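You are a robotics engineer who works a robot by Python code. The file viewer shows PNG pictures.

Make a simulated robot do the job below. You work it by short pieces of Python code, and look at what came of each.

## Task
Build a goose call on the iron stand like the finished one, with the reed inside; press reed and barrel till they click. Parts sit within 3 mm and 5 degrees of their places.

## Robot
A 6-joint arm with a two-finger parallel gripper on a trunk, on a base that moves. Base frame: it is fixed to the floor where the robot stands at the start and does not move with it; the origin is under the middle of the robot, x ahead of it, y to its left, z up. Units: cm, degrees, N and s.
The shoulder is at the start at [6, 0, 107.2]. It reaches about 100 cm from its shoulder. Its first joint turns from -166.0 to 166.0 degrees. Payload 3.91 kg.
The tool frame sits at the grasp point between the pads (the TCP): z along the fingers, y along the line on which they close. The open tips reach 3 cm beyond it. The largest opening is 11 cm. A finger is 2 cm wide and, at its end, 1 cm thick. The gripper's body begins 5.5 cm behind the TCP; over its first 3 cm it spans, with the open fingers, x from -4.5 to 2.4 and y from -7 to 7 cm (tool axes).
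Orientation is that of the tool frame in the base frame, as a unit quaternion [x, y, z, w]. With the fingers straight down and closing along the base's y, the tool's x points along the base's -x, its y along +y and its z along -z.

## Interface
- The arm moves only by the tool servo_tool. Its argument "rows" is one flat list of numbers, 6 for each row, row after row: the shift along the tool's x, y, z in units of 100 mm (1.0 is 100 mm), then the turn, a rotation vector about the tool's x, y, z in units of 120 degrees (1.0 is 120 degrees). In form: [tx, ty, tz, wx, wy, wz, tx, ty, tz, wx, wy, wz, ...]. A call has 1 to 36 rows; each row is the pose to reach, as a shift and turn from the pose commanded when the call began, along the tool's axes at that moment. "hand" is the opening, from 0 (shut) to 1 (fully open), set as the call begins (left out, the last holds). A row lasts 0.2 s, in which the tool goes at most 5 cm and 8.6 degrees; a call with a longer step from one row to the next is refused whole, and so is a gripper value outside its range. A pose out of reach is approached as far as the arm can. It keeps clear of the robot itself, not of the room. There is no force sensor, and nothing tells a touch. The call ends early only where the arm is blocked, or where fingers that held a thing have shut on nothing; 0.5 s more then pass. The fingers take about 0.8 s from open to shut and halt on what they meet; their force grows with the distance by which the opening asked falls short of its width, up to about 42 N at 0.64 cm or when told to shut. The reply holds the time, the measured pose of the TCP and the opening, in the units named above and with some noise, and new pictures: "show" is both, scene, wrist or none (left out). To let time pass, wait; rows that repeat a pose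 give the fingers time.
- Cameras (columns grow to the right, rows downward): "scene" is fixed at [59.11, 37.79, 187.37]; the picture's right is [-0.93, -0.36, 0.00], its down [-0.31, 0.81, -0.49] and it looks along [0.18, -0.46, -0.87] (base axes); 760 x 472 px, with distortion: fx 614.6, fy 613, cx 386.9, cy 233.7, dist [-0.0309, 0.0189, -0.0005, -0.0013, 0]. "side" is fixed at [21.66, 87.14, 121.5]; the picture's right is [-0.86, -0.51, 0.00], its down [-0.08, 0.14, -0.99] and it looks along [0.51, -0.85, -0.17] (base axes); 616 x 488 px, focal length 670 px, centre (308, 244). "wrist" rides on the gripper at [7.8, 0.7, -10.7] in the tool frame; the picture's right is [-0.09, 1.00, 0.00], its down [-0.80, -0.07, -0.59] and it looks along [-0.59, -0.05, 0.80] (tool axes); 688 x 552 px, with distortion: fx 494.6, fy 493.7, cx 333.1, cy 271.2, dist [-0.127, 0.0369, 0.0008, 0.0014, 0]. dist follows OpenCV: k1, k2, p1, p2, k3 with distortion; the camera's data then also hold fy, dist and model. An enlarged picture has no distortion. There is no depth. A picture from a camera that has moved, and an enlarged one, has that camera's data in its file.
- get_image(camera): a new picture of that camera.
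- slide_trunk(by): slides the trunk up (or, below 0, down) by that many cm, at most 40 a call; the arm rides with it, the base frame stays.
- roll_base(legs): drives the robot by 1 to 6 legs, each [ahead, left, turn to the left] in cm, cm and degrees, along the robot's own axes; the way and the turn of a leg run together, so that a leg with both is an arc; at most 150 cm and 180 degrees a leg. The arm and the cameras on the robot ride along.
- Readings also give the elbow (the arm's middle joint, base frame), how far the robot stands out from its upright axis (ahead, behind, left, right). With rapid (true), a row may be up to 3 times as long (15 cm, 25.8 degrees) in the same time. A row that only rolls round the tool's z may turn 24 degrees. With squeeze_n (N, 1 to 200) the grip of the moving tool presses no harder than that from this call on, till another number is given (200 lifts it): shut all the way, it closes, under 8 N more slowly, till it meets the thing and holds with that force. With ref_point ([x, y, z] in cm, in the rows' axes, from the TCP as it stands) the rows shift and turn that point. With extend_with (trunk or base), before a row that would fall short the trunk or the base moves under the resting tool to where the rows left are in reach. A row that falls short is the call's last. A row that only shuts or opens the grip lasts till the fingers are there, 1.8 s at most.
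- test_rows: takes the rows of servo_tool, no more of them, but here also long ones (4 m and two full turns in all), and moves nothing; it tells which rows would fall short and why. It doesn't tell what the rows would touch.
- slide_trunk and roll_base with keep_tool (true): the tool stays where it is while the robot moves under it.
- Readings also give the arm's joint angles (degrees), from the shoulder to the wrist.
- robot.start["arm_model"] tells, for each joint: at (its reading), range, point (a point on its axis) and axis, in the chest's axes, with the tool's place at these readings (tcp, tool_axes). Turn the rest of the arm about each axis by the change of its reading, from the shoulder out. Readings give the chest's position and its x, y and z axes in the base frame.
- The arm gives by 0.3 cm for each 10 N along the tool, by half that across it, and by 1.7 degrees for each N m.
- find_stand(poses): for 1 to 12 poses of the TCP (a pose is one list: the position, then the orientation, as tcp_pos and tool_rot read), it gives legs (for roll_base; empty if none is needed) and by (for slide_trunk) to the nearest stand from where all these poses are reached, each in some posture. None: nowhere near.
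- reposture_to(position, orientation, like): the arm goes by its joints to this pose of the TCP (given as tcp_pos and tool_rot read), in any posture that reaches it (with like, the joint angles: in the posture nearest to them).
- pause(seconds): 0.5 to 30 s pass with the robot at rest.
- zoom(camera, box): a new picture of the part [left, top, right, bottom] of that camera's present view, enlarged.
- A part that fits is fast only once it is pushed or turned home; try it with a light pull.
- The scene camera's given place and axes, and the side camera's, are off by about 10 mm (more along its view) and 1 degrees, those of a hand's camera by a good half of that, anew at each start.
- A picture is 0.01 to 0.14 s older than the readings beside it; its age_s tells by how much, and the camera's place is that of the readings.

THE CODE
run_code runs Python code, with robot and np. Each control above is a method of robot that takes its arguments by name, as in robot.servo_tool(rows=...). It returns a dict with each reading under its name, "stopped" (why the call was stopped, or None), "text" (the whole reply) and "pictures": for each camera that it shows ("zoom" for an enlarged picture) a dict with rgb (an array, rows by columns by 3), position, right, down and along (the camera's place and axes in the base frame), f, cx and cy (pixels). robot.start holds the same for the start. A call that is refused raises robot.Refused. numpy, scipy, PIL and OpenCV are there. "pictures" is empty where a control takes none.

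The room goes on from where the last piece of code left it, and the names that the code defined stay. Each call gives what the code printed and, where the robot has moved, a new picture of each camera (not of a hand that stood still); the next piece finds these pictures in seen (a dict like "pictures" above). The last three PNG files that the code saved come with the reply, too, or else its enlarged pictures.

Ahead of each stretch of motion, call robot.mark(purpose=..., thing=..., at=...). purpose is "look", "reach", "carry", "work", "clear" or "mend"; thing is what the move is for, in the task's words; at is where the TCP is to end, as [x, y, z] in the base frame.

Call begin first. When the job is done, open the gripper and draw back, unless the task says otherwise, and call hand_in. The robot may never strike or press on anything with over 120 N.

Request:
begin()

```text
The code runs in /workdir/runs/start0.
time: 0.0
tcp_pos: [26.95, 39.83, 113.57]
tool_rot: [0.0, 1.0, 0.0, 0.0]
opening: 11.01
joint angles: [-70.6, 21.6, 0.0, 84.8, 0.0, 73.6, 70.6]
elbow: [9.61, 10.5, 149.08]
trunk travel left (down, up): [-48.7, 5.3]
robot x, y, heading: [-0.01, -0.1, 0.1]
stands out: [31.4, 28.0, 46.8, 28.0]
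chest position: [-0.02, 0.17, 107.29]
chest axes: [[1.0, 0.0, 0.0], [0.0, 1.0, -0.0012], [0.0, 0.0012, 1.0]]
at 0 s; pictures: scene, wrist, side
```

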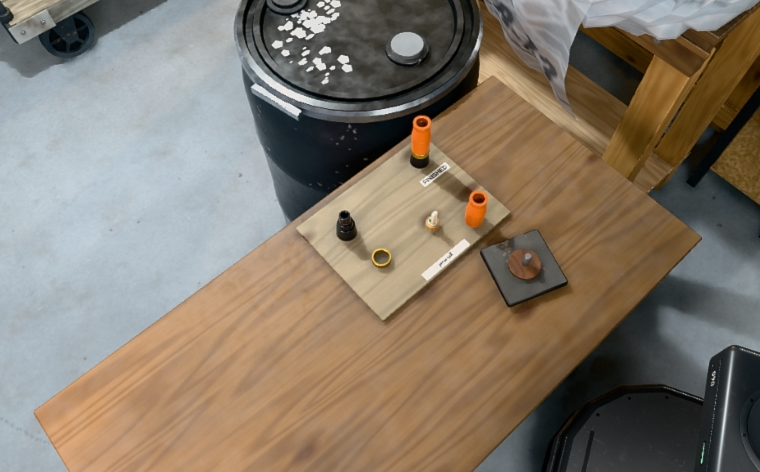

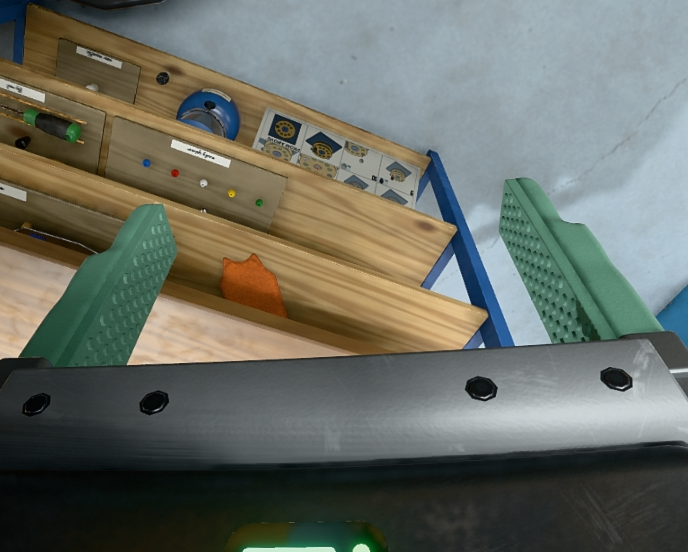

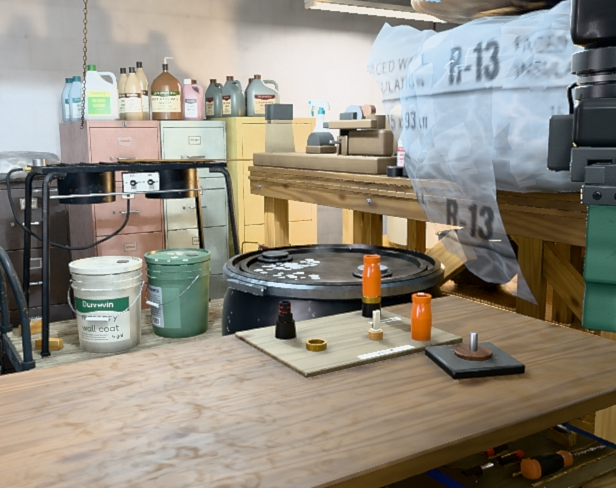

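```python
print(robot.start.keys())
print(robot.start['text'])
print(robot.start['arm_model'])
z1=robot.zoom(camera='scene',box=[300,100,580,320])
z2=robot.zoom(camera='side',box=[240,230,540,400])
print(z1['text'])
for k,v in z1['pictures']['zoom'].items():
    print(k, v.shape if k=='rgb' else v)
```

```text
dict_keys(['stopped', 'text', 'time', 'tcp_pos', 'tool_rot', 'opening', 'joint angles', 'elbow', 'trunk travel left (down, up)', 'robot x, y, heading', 'stands out', 'chest position', 'chest axes', 'pictures', 'arm_model'])
time: 0.0
tcp_pos: [26.95, 39.83, 113.57]
tool_rot: [0.0, 1.0, 0.0, 0.0]
opening: 11.01
joint angles: [-70.6, 21.6, 0.0, 84.8, 0.0, 73.6, 70.6]
elbow: [9.61, 10.5, 149.08]
trunk travel left (down, up): [-48.7, 5.3]
robot x, y, heading: [-0.01, -0.1, 0.1]
stands out: [31.4, 28.0, 46.8, 28.0]
chest position: [-0.02, 0.17, 107.29]
chest axes: [[1.0, 0.0, 0.0], [0.0, 1.0, -0.0012], [0.0, 0.0012, 1.0]]
{'at': [-70.6, 21.6, 0.0, 84.82, 0.0, 73.56, 70.6], 'range': [[-164.0, 164.0], [-84.0, 118.0], [0.0, 0.0], [2.0, 152.0], [-164.0, 164.0], [-115.0, 115.0], [-172.0, 172.0]], 'point': [[6.0, -0.11, -17.99], [6.0, -0.13, 0.01], [7.58, 4.34, 12.01], [9.71, 10.37, 41.84], [12.91, 19.47, 33.8], [26.85, 39.46, 26.9], [26.85, 39.47, 19.9]], 'axis': [[0.0, 0.0012, -1.0], [-0.9432, 0.3322, 0.0004], [0.0, 0.0, 0.0], [-0.9432, 0.3322, 0.0004], [0.3186, 0.9051, -0.2817], [-0.9432, 0.3322, 0.0004], [0.0, 0.0014, -1.0]], 'slides': [False, False, False, False, False, False, False], 'tcp': [26.85, 39.49, 6.4], 'tool_axes': [[-1.0, 0.0, 0.0], [0.0, 1.0, 0.0014], [0.0, 0.0014, -1.0]]}
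2.13 times; it has an f, cx and cy of its own
position [ 59.11  37.79 187.37]
right [-0.9337 -0.358   0.    ]
down [-0.3121  0.8141 -0.4898]
along [ 0.1753 -0.4573 -0.8719]
f 1310.8
cx 265.6
cy 287.1
age_s 0.043
rgb (473, 760, 3)
at 0 s; pictures: 002_zoom.png, 003_zoom.png
```

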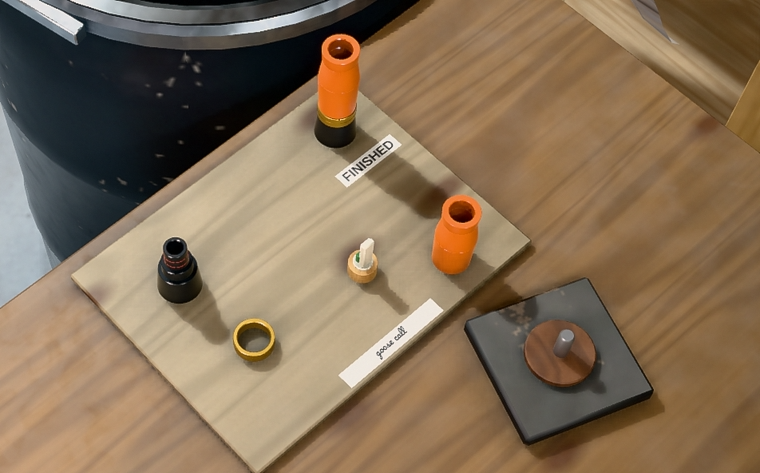

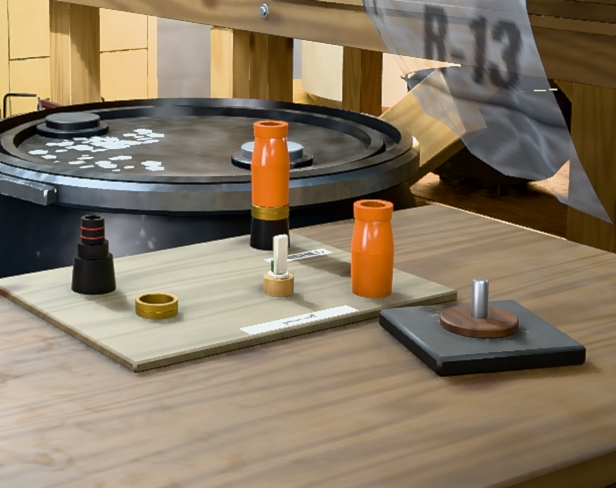

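```python
from PIL import Image
import cv2
Z={}
def zz(cam,c,hw,name):
    r=robot.zoom(camera=cam,box=[c[0]-hw,c[1]-hw*0.7,c[0]+hw,c[1]+hw*0.7])
    Z[name]=r['pictures']['zoom']
    return Z[name]
def mont(names,fn):
    Image.fromarray(np.hstack([Z[n]['rgb'] for n in names])).save(fn)
zz('side',(300,325),45,'d_ins');zz('side',(373,297),60,'d_fin');zz('side',(400,320),45,'d_bar');zz('side',(474,350),55,'d_st')
mont(['d_ins','d_fin'],'a.png');mont(['d_bar','d_st'],'b.png')
for n in Z: print(n,Z[n]['f'],Z[n]['cx'],Z[n]['cy'],Z[n]['position'],Z[n]['along'])
```

```text
d_ins 4588.4 362.8 -310.4 [ 21.66  87.14 121.5 ] [ 0.5058 -0.8467 -0.1651]
d_fin 3441.3 -25.7 -28.1 [ 21.66  87.14 121.5 ] [ 0.5058 -0.8467 -0.1651]
d_bar 4588.4 -321.7 -276.2 [ 21.66  87.14 121.5 ] [ 0.5058 -0.8467 -0.1651]
d_st 3754.2 -621.6 -349.6 [ 21.66  87.14 121.5 ] [ 0.5058 -0.8467 -0.1651]
at 0 s; pictures: a.png, b.png
```

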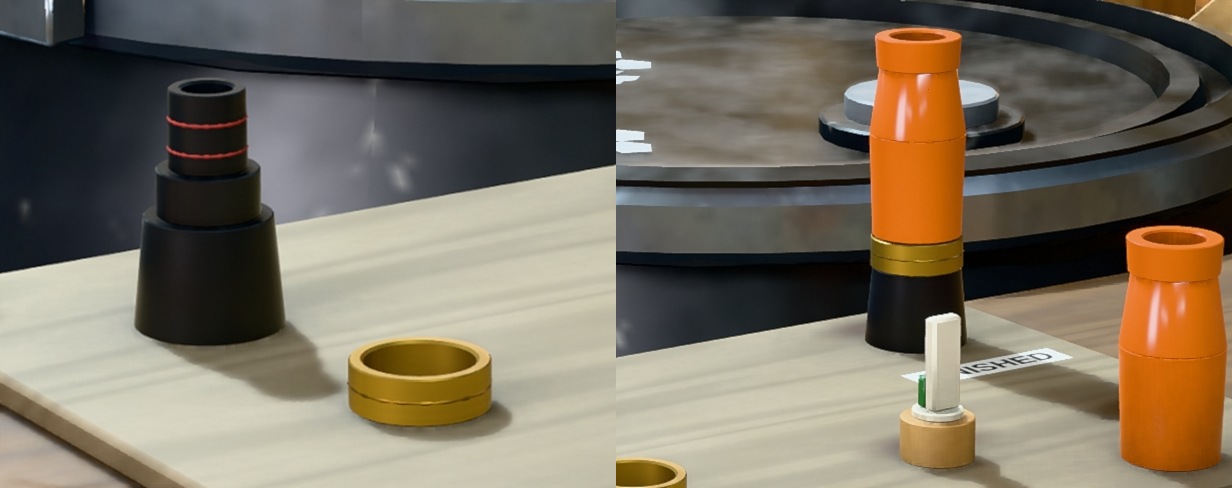

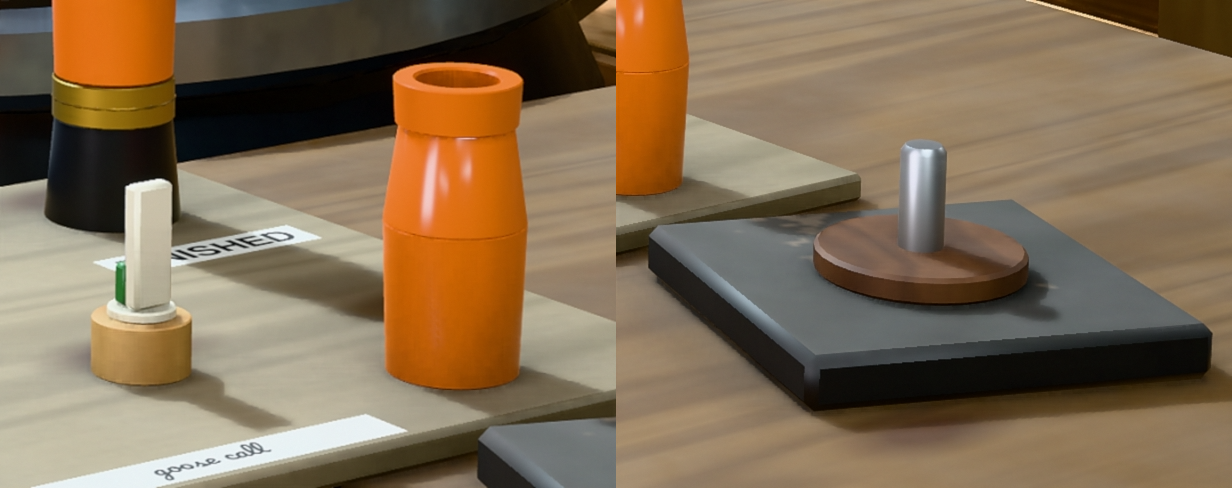

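```python
zz('scene',(362,240),50,'s_ins');zz('scene',(421,145),50,'s_fin');zz('scene',(455,212),50,'s_bar');zz('scene',(524,267),60,'s_st')
mont(['s_ins','s_fin'],'a.png');mont(['s_bar','s_st'],'b.png')
for n in Z: print(n,Z[n]['f'],Z[n]['cx'],Z[n]['cy'],Z[n]['rgb'].shape)
```

```text
d_ins 4588.4 362.8 -310.4 (488, 616, 3)
d_fin 3441.3 -25.7 -28.1 (488, 616, 3)
d_bar 4588.4 -321.7 -276.2 (488, 616, 3)
d_st 3754.2 -621.6 -349.6 (488, 616, 3)
s_ins 4138.6 547.4 193.5 (473, 760, 3)
s_fin 4129.0 150.2 834.5 (473, 760, 3)
s_bar 4133.8 -79.1 382.8 (473, 760, 3)
s_st 3433.4 -388.8 48.7 (473, 760, 3)
at 0 s; pictures: a.png, b.png
```

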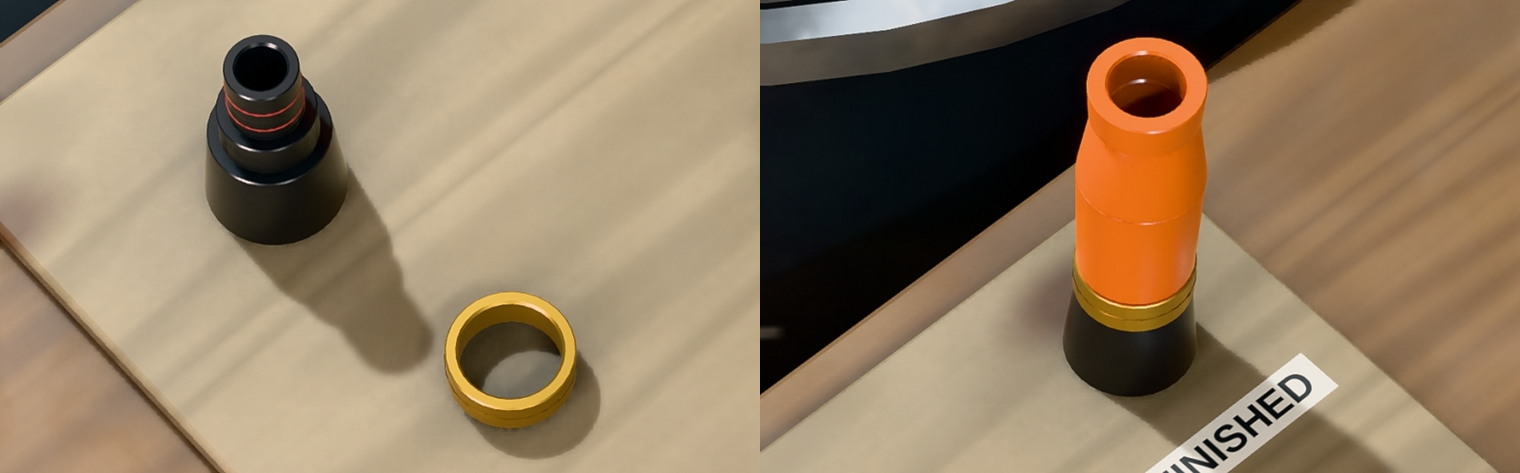

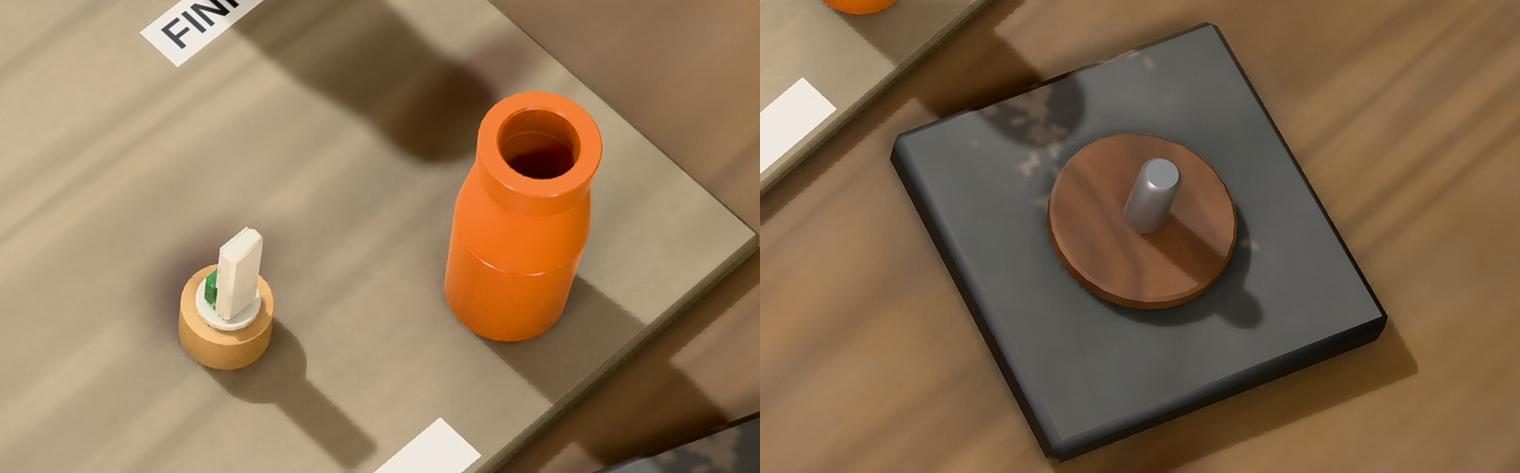

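```python
def ray(p,u,v):
    d=np.array(p['along'])+np.array(p['right'])*(u-p['cx'])/p['f']+np.array(p['down'])*(v-p['cy'])/p['f']
    return np.array(p['position'],float),d/np.linalg.norm(d)
def tri(*rs):
    A=np.zeros((3,3));b=np.zeros(3)
    for o,d in rs:
        M=np.eye(3)-np.outer(d,d);A+=M;b+=M@o
    x=np.linalg.solve(A,b)
    return x,[round(float(np.linalg.norm(np.cross(x-o,d))),2) for o,d in rs]
np.set_printoptions(precision=2,suppress=True)
F={'ins_top':(('d_ins',206.5,87),('s_ins',261,67)),
'band_top':(('d_ins',420,357.5),('s_ins',511.5,351)),
'fin_top':(('d_fin',919-616,36),('s_fin',1147-760,85)),
'bar_top':(('d_bar',458,77),('s_bar',539,143)),
'reed_top':(('d_bar',149,182),('s_bar',241,241)),
'pin_top':(('d_st',923-616,145),('s_st',1160-760,173)),
'st_c1':(('d_st',652-616,229),('s_st',895-760,137)),
'st_c2':(('d_st',1012-616,200),('s_st',1211-760,24)),
'st_c3':(('d_st',1207-616,325),('s_st',1383-760,315)),
'st_c4':(('d_st',813-616,358),('s_st',1058-760,446)),
'board_c':(('d_st',860-616,176),('s_bar',757,233)),
}
P0={}
for k,(a,b) in F.items():
    x,e=tri(ray(Z[a[0]],*a[1:]),ray(Z[b[0]],*b[1:]));P0[k]=x
    print(k,x,e,'depth side',(x-Z[a[0]]['position'])@Z[a[0]]['along'],'scene',(x-Z[b[0]]['position'])@Z[b[0]]['along'])
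print(robot.start['pictures']['wrist'].keys())
print({k:v for k,v in robot.start['pictures']['wrist'].items() if k!='rgb'})
```

```text
ins_top [ 87.2  -14.04  90.44] [0.15, 0.15] depth side 123.9481427807029 scene 113.14127163714089
band_top [ 78.68 -10.89  85.11] [0.15, 0.15] depth side 117.85324046170912 scene 114.85429686439379
fin_top [ 79.67 -35.07  96.34] [0.21, 0.21] depth side 136.96720204576116 scene 116.29020092767114
bar_top [ 64.99 -25.4   92.04] [0.23, 0.23] depth side 122.06896142464201 scene 113.04647523489889
reed_top [ 71.99 -21.23  89.17] [0.21, 0.21] depth side 122.55275637978058 scene 114.87007097944937
pin_top [ 53.27 -18.94  88.63] [0.25, 0.25] depth side 111.23773790126 scene 111.01043634191862
st_c1 [ 61.8  -19.45  84.47] [0.23, 0.23] depth side 116.66139942593529 scene 116.36410994550657
st_c2 [ 52.87 -27.48  84.65] [0.25, 0.25] depth side 118.91707990867235 scene 118.31627626594286
st_c3 [ 44.83 -18.75  84.66] [0.29, 0.29] depth side 107.45609136966223 scene 112.90757134495908
st_c4 [ 53.61 -10.42  84.66] [0.26, 0.26] depth side 104.84668517488048 scene 110.63813866068992
board_c [ 58.63 -30.14  83.79] [0.23, 0.23] depth side 124.22515424641533 scene 121.28796194867984
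dict_keys(['position', 'right', 'down', 'along', 'f', 'cx', 'cy', 'fy', 'dist', 'model', 'age_s', 'rgb'])
{'position': array([ 19.04,  40.68, 124.12]), 'right': array([ 0.09,  1.  , -0.  ]), 'down': array([ 0.8 , -0.07,  0.6 ]), 'along': array([ 0.59, -0.05, -0.8 ]), 'f': 494.6, 'cx': 333.1, 'cy': 271.2, 'fy': 493.7, 'dist': array([-0.13,  0.04,  0.  ,  0.  ,  0.  ]), 'model': 'radial', 'age_s': 0.037}
at 0 s; pictures: none, as the robot has not moved
```

```python
from scipy.spatial.transform import Rotation as R
sc=robot.start['pictures']['scene']
def rayd(p,u,v):
    K=np.array([[p['f'],0,p['cx']],[0,p.get('fy',p['f']),p['cy']],[0,0,1]])
    dist=np.array(p['dist'],float) if p.get('dist') is not None else np.zeros(5)
    n=cv2.undistortPoints(np.array([[[u,v]]],float),K,dist)[0,0]
    d=np.array(p['along'])+np.array(p['right'])*n[0]+np.array(p['down'])*n[1]
    return np.array(p['position'],float),d/np.linalg.norm(d)
def onz(r,z):
    o,d=r;return o+d*(z-o[2])/d[2]
for uv in [(701,238),(493,76),(34,412),(471,471)]:
    print(uv,onz(rayd(sc,*uv),83.0))
for uv in [(297,229),(385,319),(511,213)]:
    print('board',uv,onz(rayd(sc,*uv),83.8))
def down(yaw): return R.from_euler('z',yaw,degrees=True)*R.from_quat([0,1,0,0])
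q=list(down(-20).as_quat())
poses=[[87.2,-14,88]+q,[87.2,-14,102]+q,[78.7,-10.9,87]+q,[53.3,-19,90]+q,[53.3,-19,108]+q,[65,-25.4,92]+q]
r=robot.find_stand(poses=poses);print(r['text'])
zz('scene',(433,220),22,'s_reed');zz('side',(376,325),24,'d_reed')
Image.fromarray(np.hstack([Z['s_reed']['rgb'],Z['d_reed']['rgb'][:473]])).save('a.png')
r=robot.zoom(camera='scene',box=[460,220,760,472]);Image.fromarray(r['pictures']['zoom']['rgb']).save('b.png')
r=robot.zoom(camera='side',box=[416,0,616,400]);Image.fromarray(r['pictures']['zoom']['rgb']).save('c.png')
```

```text
(701, 238) [ 22.34 -38.04  83.  ]
(493, 76) [ 72.27 -64.31  83.  ]
(34, 412) [123.22  36.64  83.  ]
(471, 471) [51.75 19.16 83.  ]
board (297, 229) [ 96.6  -11.26  83.8 ]
board (385, 319) [73.95  0.02 83.8 ]
board (511, 213) [ 58.74 -29.69  83.8 ]
legs: [[15.0, 15.0, 0.0]]
by: 0.0
at 0 s; pictures: scene, wrist, side, a.png, b.png, c.png
```

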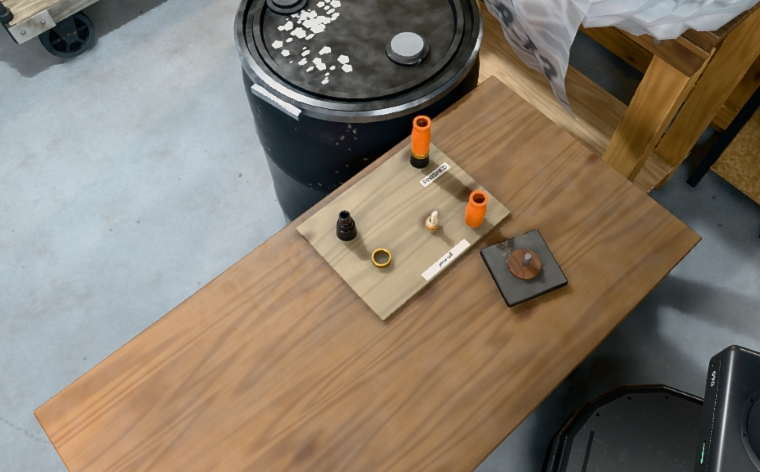

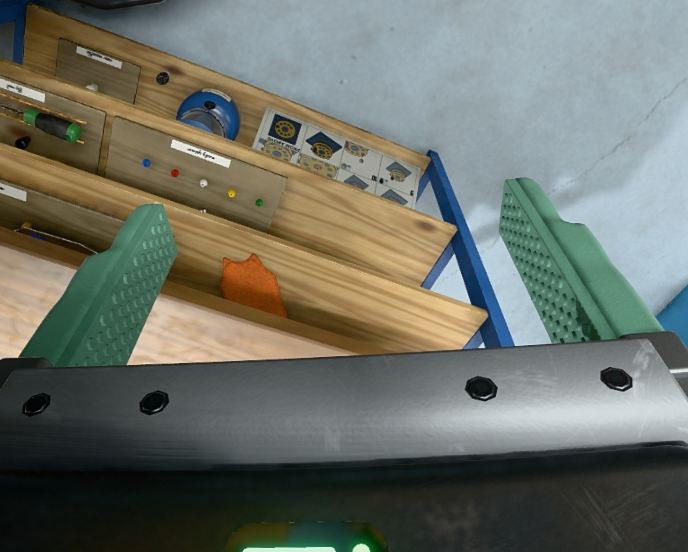

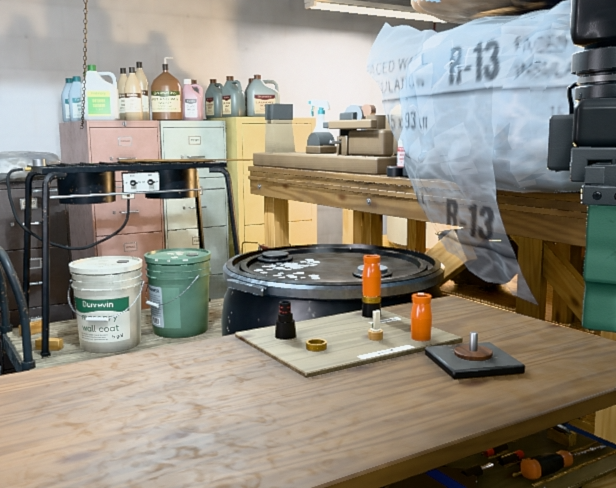

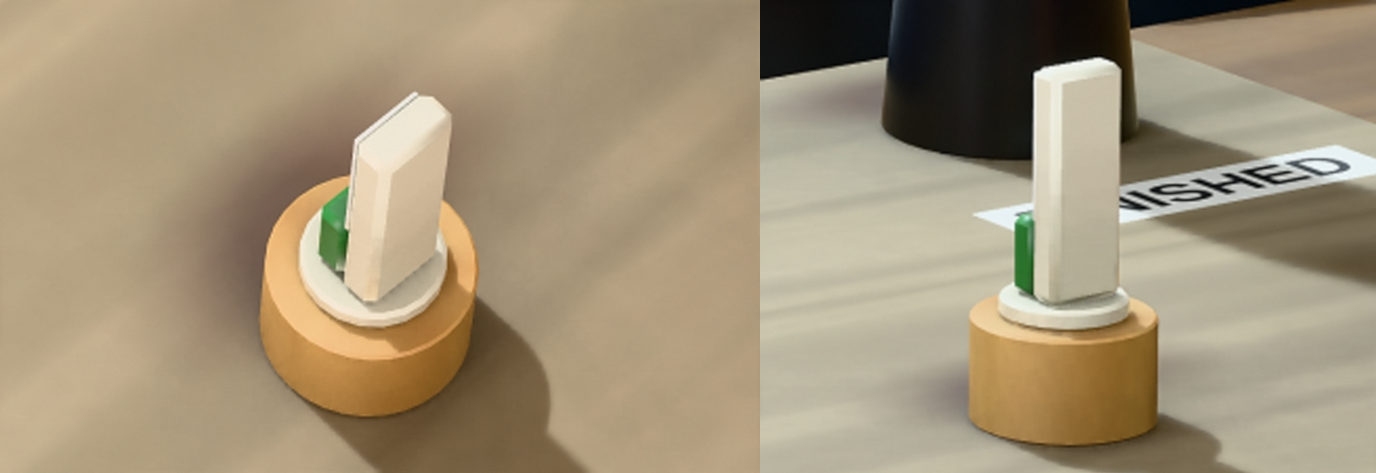

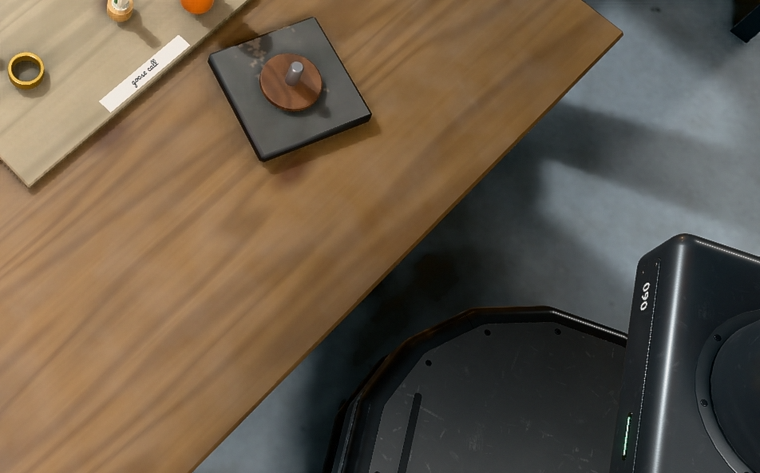

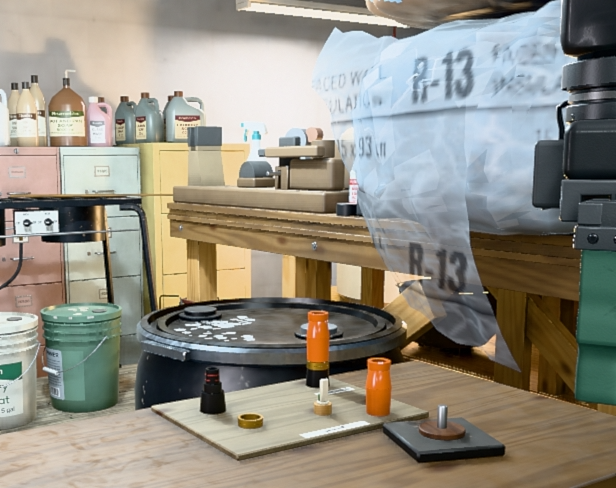

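```python
np.set_printoptions(precision=3,suppress=True)
for i in range(6):
    r=robot.get_image(camera='wrist');p=r['pictures']['wrist']
    print(p['position'],p['along'],p['right'])
print(r['text'],r.keys())
r=robot.zoom(camera='wrist',box=[0,180,240,380]);Z['w0L']=r['pictures']['zoom']
r=robot.zoom(camera='wrist',box=[448,160,688,360]);Z['w0R']=r['pictures']['zoom']
mont(['w0L','w0R'],'a.png')
r=robot.zoom(camera='side',box=[516,190,616,345]);Z['d0']=r['pictures']['zoom'];mont(['d0'],'b.png')
for n in ['w0L','w0R','d0']: print({k:v for k,v in Z[n].items() if k!='rgb'})
```

```text
[ 19.04  40.68 124.12] [ 0.593 -0.052 -0.804] [ 0.086  0.996 -0.001]
[ 19.04  40.68 124.12] [ 0.593 -0.052 -0.804] [ 0.086  0.996 -0.001]
[ 19.04  40.68 124.12] [ 0.593 -0.052 -0.804] [ 0.086  0.996 -0.001]
[ 19.04  40.68 124.12] [ 0.593 -0.052 -0.804] [ 0.086  0.996 -0.001]
[ 19.04  40.68 124.12] [ 0.593 -0.052 -0.804] [ 0.086  0.996 -0.001]
[ 19.04  40.68 124.12] [ 0.593 -0.052 -0.804] [ 0.086  0.996 -0.001]
taken dict_keys(['stopped', 'text', 'taken', 'pictures'])
{'position': array([ 19.04,  40.68, 124.12]), 'right': array([ 0.086,  0.996, -0.001]), 'down': array([ 0.801, -0.069,  0.595]), 'along': array([ 0.593, -0.052, -0.804]), 'f': 1268.6, 'cx': 920.0, 'cy': 250.2, 'age_s': 0.037}
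{'position': array([ 19.04,  40.68, 124.12]), 'right': array([ 0.086,  0.996, -0.001]), 'down': array([ 0.801, -0.069,  0.595]), 'along': array([ 0.593, -0.052, -0.804]), 'f': 1266.4, 'cx': -289.4, 'cy': 305.5, 'age_s': 0.037}
{'position': array([ 21.66,  87.14, 121.5 ]), 'right': array([-0.859, -0.513,  0.   ]), 'down': array([-0.085,  0.142, -0.986]), 'along': array([ 0.506, -0.847, -0.165]), 'f': 2110.6, 'cx': -353.7, 'cy': 170.0, 'age_s': 0.032}
at 0 s; pictures: a.png, b.png
```

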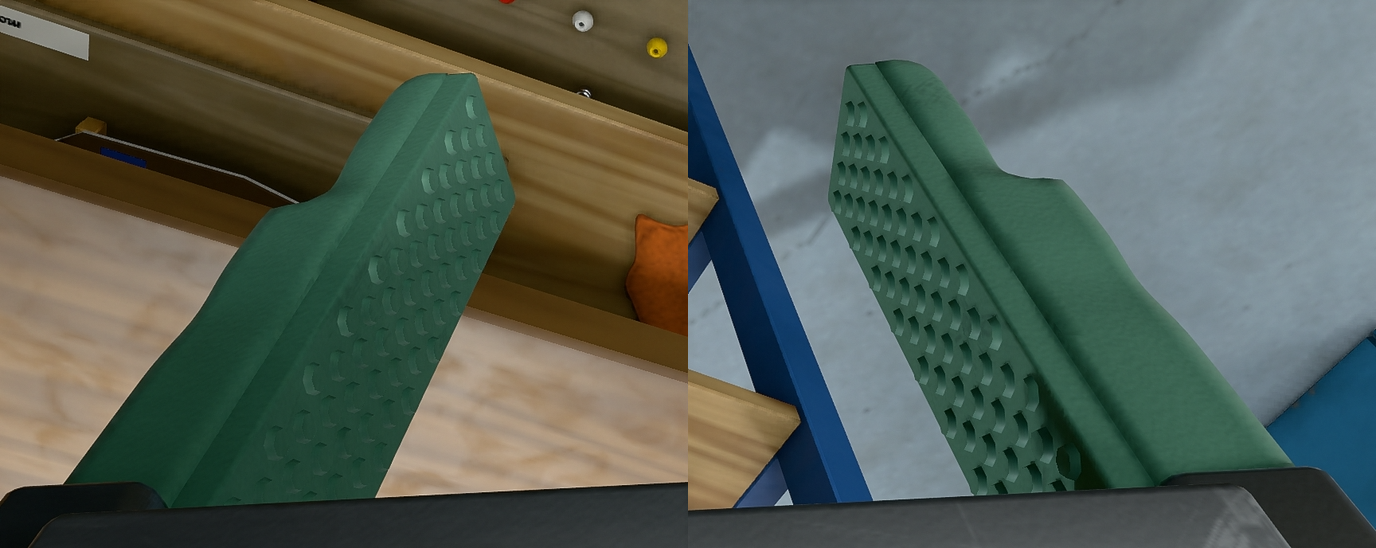

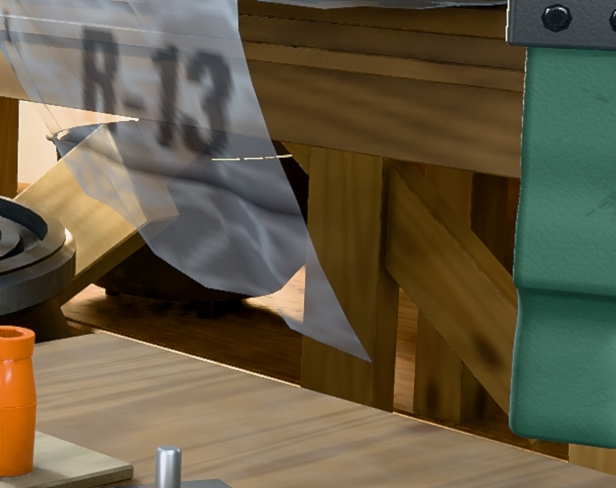

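```python
from scipy.spatial.transform import Slerp
def ori(yaw,tilt=0): return R.from_euler('z',yaw,degrees=True)*R.from_euler('y',-tilt,degrees=True)*R.from_quat([0,1,0,0])
CMD={'p':np.array([26.87,39.85,113.53]),'R':ori(0)}
LOG=[]
def proj(p,X):
    d=np.atleast_2d(X)-np.array(p['position'])
    z=d@np.array(p['along'])
    return np.stack([p['cx']+p['f']*(d@np.array(p['right']))/z,p['cy']+p['f']*(d@np.array(p['down']))/z],1)
def path(pts,blend):
    pts=[np.array(p,float) for p in pts];out=[pts[0]]
    if np.isscalar(blend): blend=[blend]*len(pts)
    for i in range(1,len(pts)-1):
        a,b,c=pts[i-1:i+2];la=np.linalg.norm(a-b);lc=np.linalg.norm(c-b)
        bl=blend[i-1]; bl=(bl,bl) if np.isscalar(bl) else bl
        ra=min(bl[0],la*(1 if i==1 else .5));rc=min(bl[1],lc*(1 if i==len(pts)-2 else .5))
        s=b+(a-b)/la*ra;e=b+(c-b)/lc*rc
        for t in np.linspace(0,1,25): out.append((1-t)**2*s+2*t*(1-t)*b+t*t*e)
    out.append(pts[-1]);out=np.array(out)
    s=np.r_[0,np.cumsum(np.linalg.norm(np.diff(out,axis=0),axis=1))]
    return out,s
def plan(wps,Rend=None,v=4.4,acc=0.9,blend=4,rot=(0,1),nmin=2):
    pts,s=path([CMD['p']]+list(wps),blend);L=s[-1]
    Rend=CMD['R'] if Rend is None else Rend
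    vv=min(v,np.sqrt(L*acc));ta=vv/acc;T=L/vv+ta;n=max(nmin,int(np.ceil(T)))
    sl=Slerp([0,1],R.concatenate([CMD['R'],Rend]));out=[]
    for k in range(1,n+1):
        t=T*k/n
        d=.5*acc*t*t if t<ta else (L-.5*acc*(T-t)**2 if t>T-ta else .5*acc*ta*ta+vv*(t-ta))
        u=np.clip((d/L-rot[0])/(rot[1]-rot[0]),0,1);u=.5*u+.5*(3*u*u-2*u**3)
        out.append((np.array([np.interp(d,s,pts[:,j]) for j in range(3)]),sl(float(np.clip(u,0,1)))))
    return out
def rows_of(poses):
    rows=[]
    for p,Rr in poses:
        rows+=list(CMD['R'].inv().apply(p-CMD['p'])/10)+list((CMD['R'].inv()*Rr).as_rotvec(degrees=True)/120)
    return [float(x) for x in rows]
def go(poses,**kw):
    r=robot.servo_tool(rows=rows_of(poses),**kw)
    CMD['p'],CMD['R']=poses[-1][0].copy(),poses[-1][1]
    LOG.append((CMD['p'].copy(),CMD['R'],r))
    print('stopped',r['stopped'],'t',r['time'],'cmd',CMD['p'],'read-cmd',np.array(r['tcp_pos'])-CMD['p'],'rot err',(R.from_quat(r['tool_rot'])*CMD['R'].inv()).as_rotvec(degrees=True),'open',r['opening'],'joints',r['joint angles'],'chest',r['chest position'])
    if r['stopped']: print(r['text'])
    return r
for n,y in (('w0L',-5.5),('w0R',5.5)):
    print(proj(Z[n],[CMD['p']+CMD['R'].apply([x,y,3]) for x in (1,-1)]))
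R1=ori(-10,20);zt=R1.apply([0,0,1]);print(zt)
g=np.array([87.2,-14.04,89.55])-2.1*zt
pre=g-7*zt
pl=plan([pre-6*zt,pre],R1,blend=[(25,6)],rot=(0,.9));print(len(pl),pre)
print(robot.test_rows(rows=rows_of(pl+[(g,R1),(g+[0,0,10],R1),(np.array([52.6,-18.9,99]),R1),(np.array([52.6,-18.9,93]),R1)]))['text'])
```

```text
[[447.039  69.024]
 [494.325 205.283]]
[[162.488  52.616]
 [142.534 198.905]]
[ 0.337 -0.059 -0.94 ]
24 [ 84.135 -13.5    98.101]
every row is in reach
at 0 s; pictures: scene, wrist, side
```

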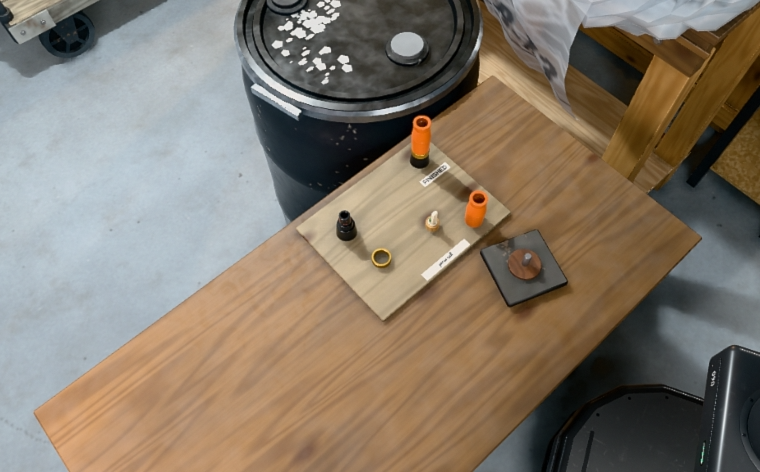

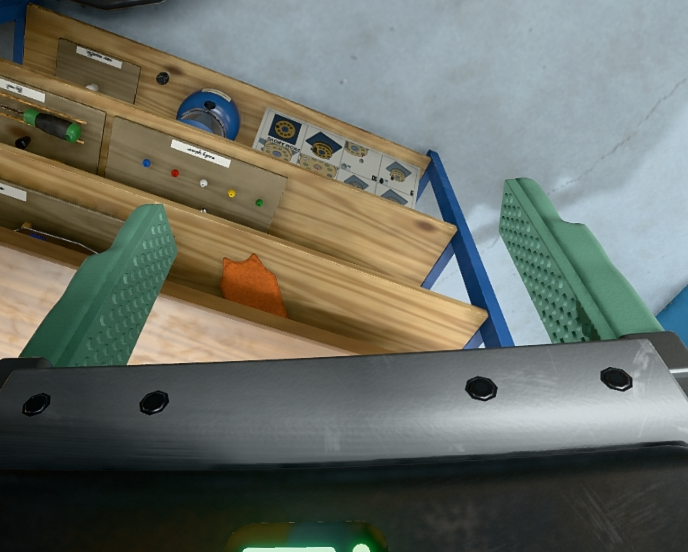

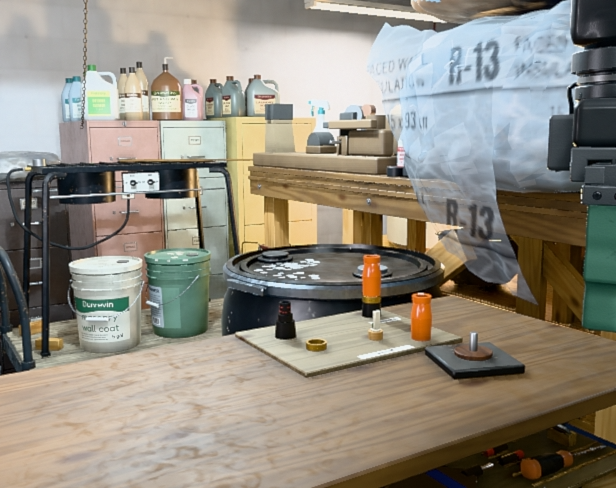

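```python
def projd(p,X):
    d=np.atleast_2d(X)-np.array(p['position'])
    c=np.stack([d@np.array(p[k]) for k in ('right','down','along')],1)
    K=np.array([[p['f'],0,p['cx']],[0,p.get('fy',p['f']),p['cy']],[0,0,1]])
    dist=np.array(p['dist'],float) if p.get('dist') is not None else np.zeros(5)
    return cv2.projectPoints(c,np.zeros(3),np.zeros(3),K,dist)[0][:,0]
def zat(cam,X,hw,name):
    return zz(cam,[float(a) for a in projd(robot.start['pictures'][cam],X)[0]],hw,name)
for nm,X in dict(pin=[53.3,-18.9,87],ins=[87.2,-14,87],band=[78.7,-10.9,84.5],bar=[65,-25.4,88],reed=[72,-21.2,86.5],fin=[79.7,-35,90]).items():
    for cam in ('scene','side'): zat(cam,X,52 if nm=='fin' else 40,'ref_%s_%s'%(nm,cam))
pre=g-8*zt
robot.mark(purpose='reach',thing='black insert of the goose call',at=[float(a) for a in g])
r=go(plan([pre-5*zt,pre],R1,blend=[(25,5)],rot=(0,.9)),hand=0.55)
```

```text
stopped None t 5.8 cmd [ 83.798 -13.44   99.041] read-cmd [-0.158 -0.23  -0.061] rot err [-0.041  0.001  0.321] open 6.09 joints [4.8, 65.0, 0.0, 35.8, -2.0, 59.1, 5.7] chest [0.18, -0.01, 107.35]
at 6 s; pictures: scene, wrist, side, 038_zoom.png, 039_zoom.png, 040_zoom.png
```

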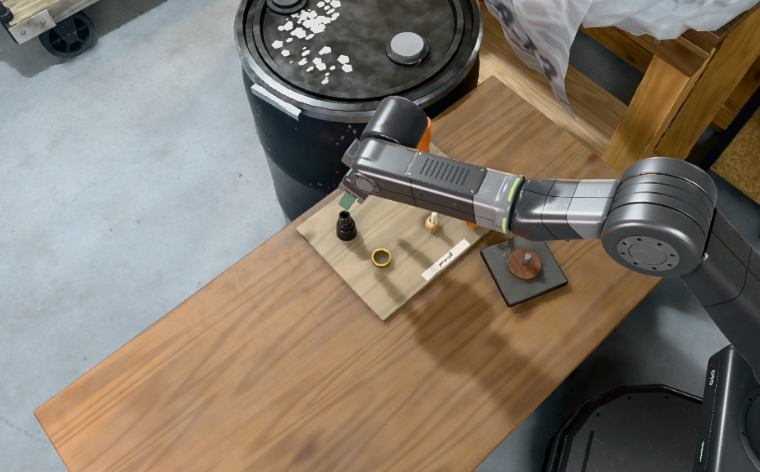

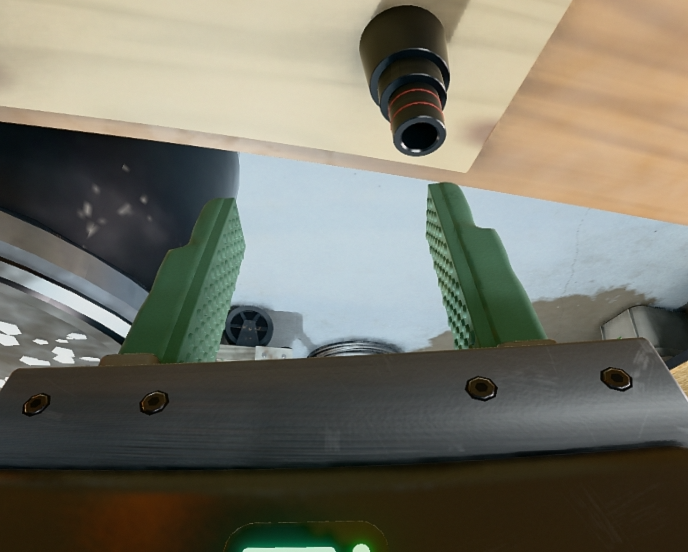

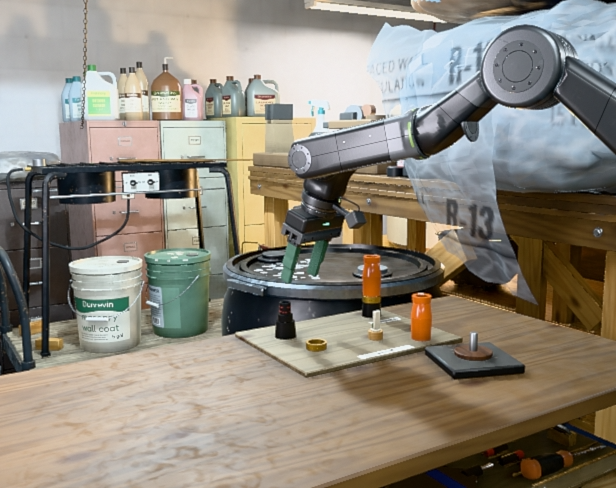

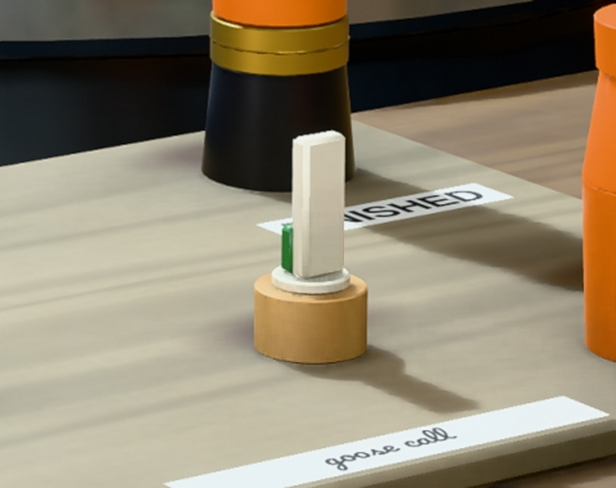

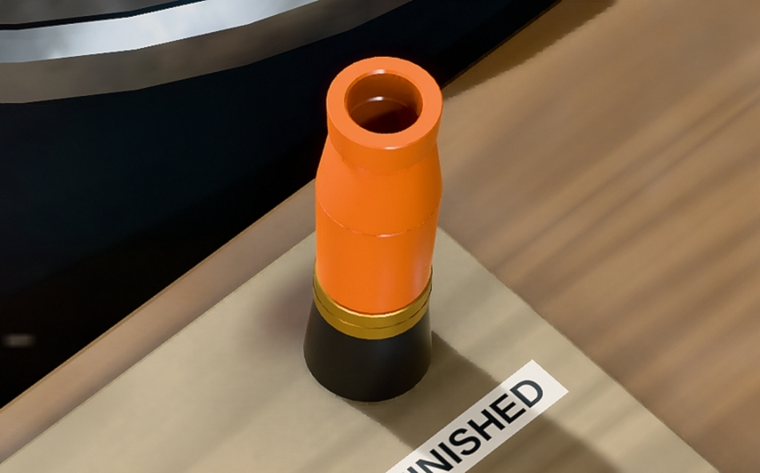

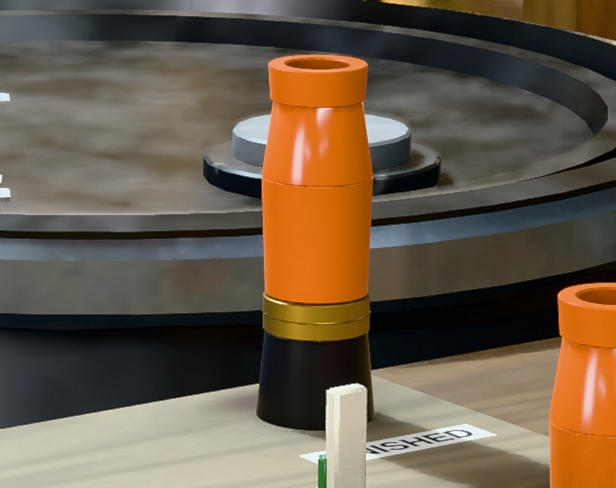

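```python
ZP={}  # picture name -> (camera, index of stop)
def zb(cam,box,name):
    r=robot.zoom(camera=cam,box=[float(b) for b in box]);Z[name]=r['pictures']['zoom'];ZP[name]=(cam,len(LOG));return Z[name]
zb('side',[265,235,345,299],'d1');zb('scene',[310,170,400,245],'s1')
zb('wrist',[200,160,500,380],'w1f');zb('wrist',[320,0,540,180],'w1i')
mont(['d1'],'a.png');mont(['s1'],'b.png');mont(['w1f','w1i'],'c.png')
p=Z['w1f'];print(CMD['R'].inv().apply(p['position']-CMD['p']),[CMD['R'].inv().apply(p[k]) for k in ('right','down','along')])
r=LOG[-1][2];Rr=R.from_quat(r['tool_rot']);print(Rr.inv().apply(p['position']-r['tcp_pos']),[Rr.inv().apply(p[k]) for k in ('right','down','along')])
print(seen['wrist']['position'],p['position'],Z['w1i']['position'])
```

```text
[  7.767   0.518 -10.658] [array([-0.085,  0.996, -0.002]), array([-0.801, -0.069, -0.595]), array([-0.593, -0.049,  0.804])]
[  7.632   0.827 -10.676] [array([-0.09 ,  0.996, -0.   ]), array([-0.8  , -0.073, -0.595]), array([-0.593, -0.053,  0.804])]
[ 73.11 -11.03 106.4 ] [ 73.11 -11.03 106.4 ] [ 73.11 -11.03 106.4 ]
at 6 s; pictures: a.png, b.png, c.png
```

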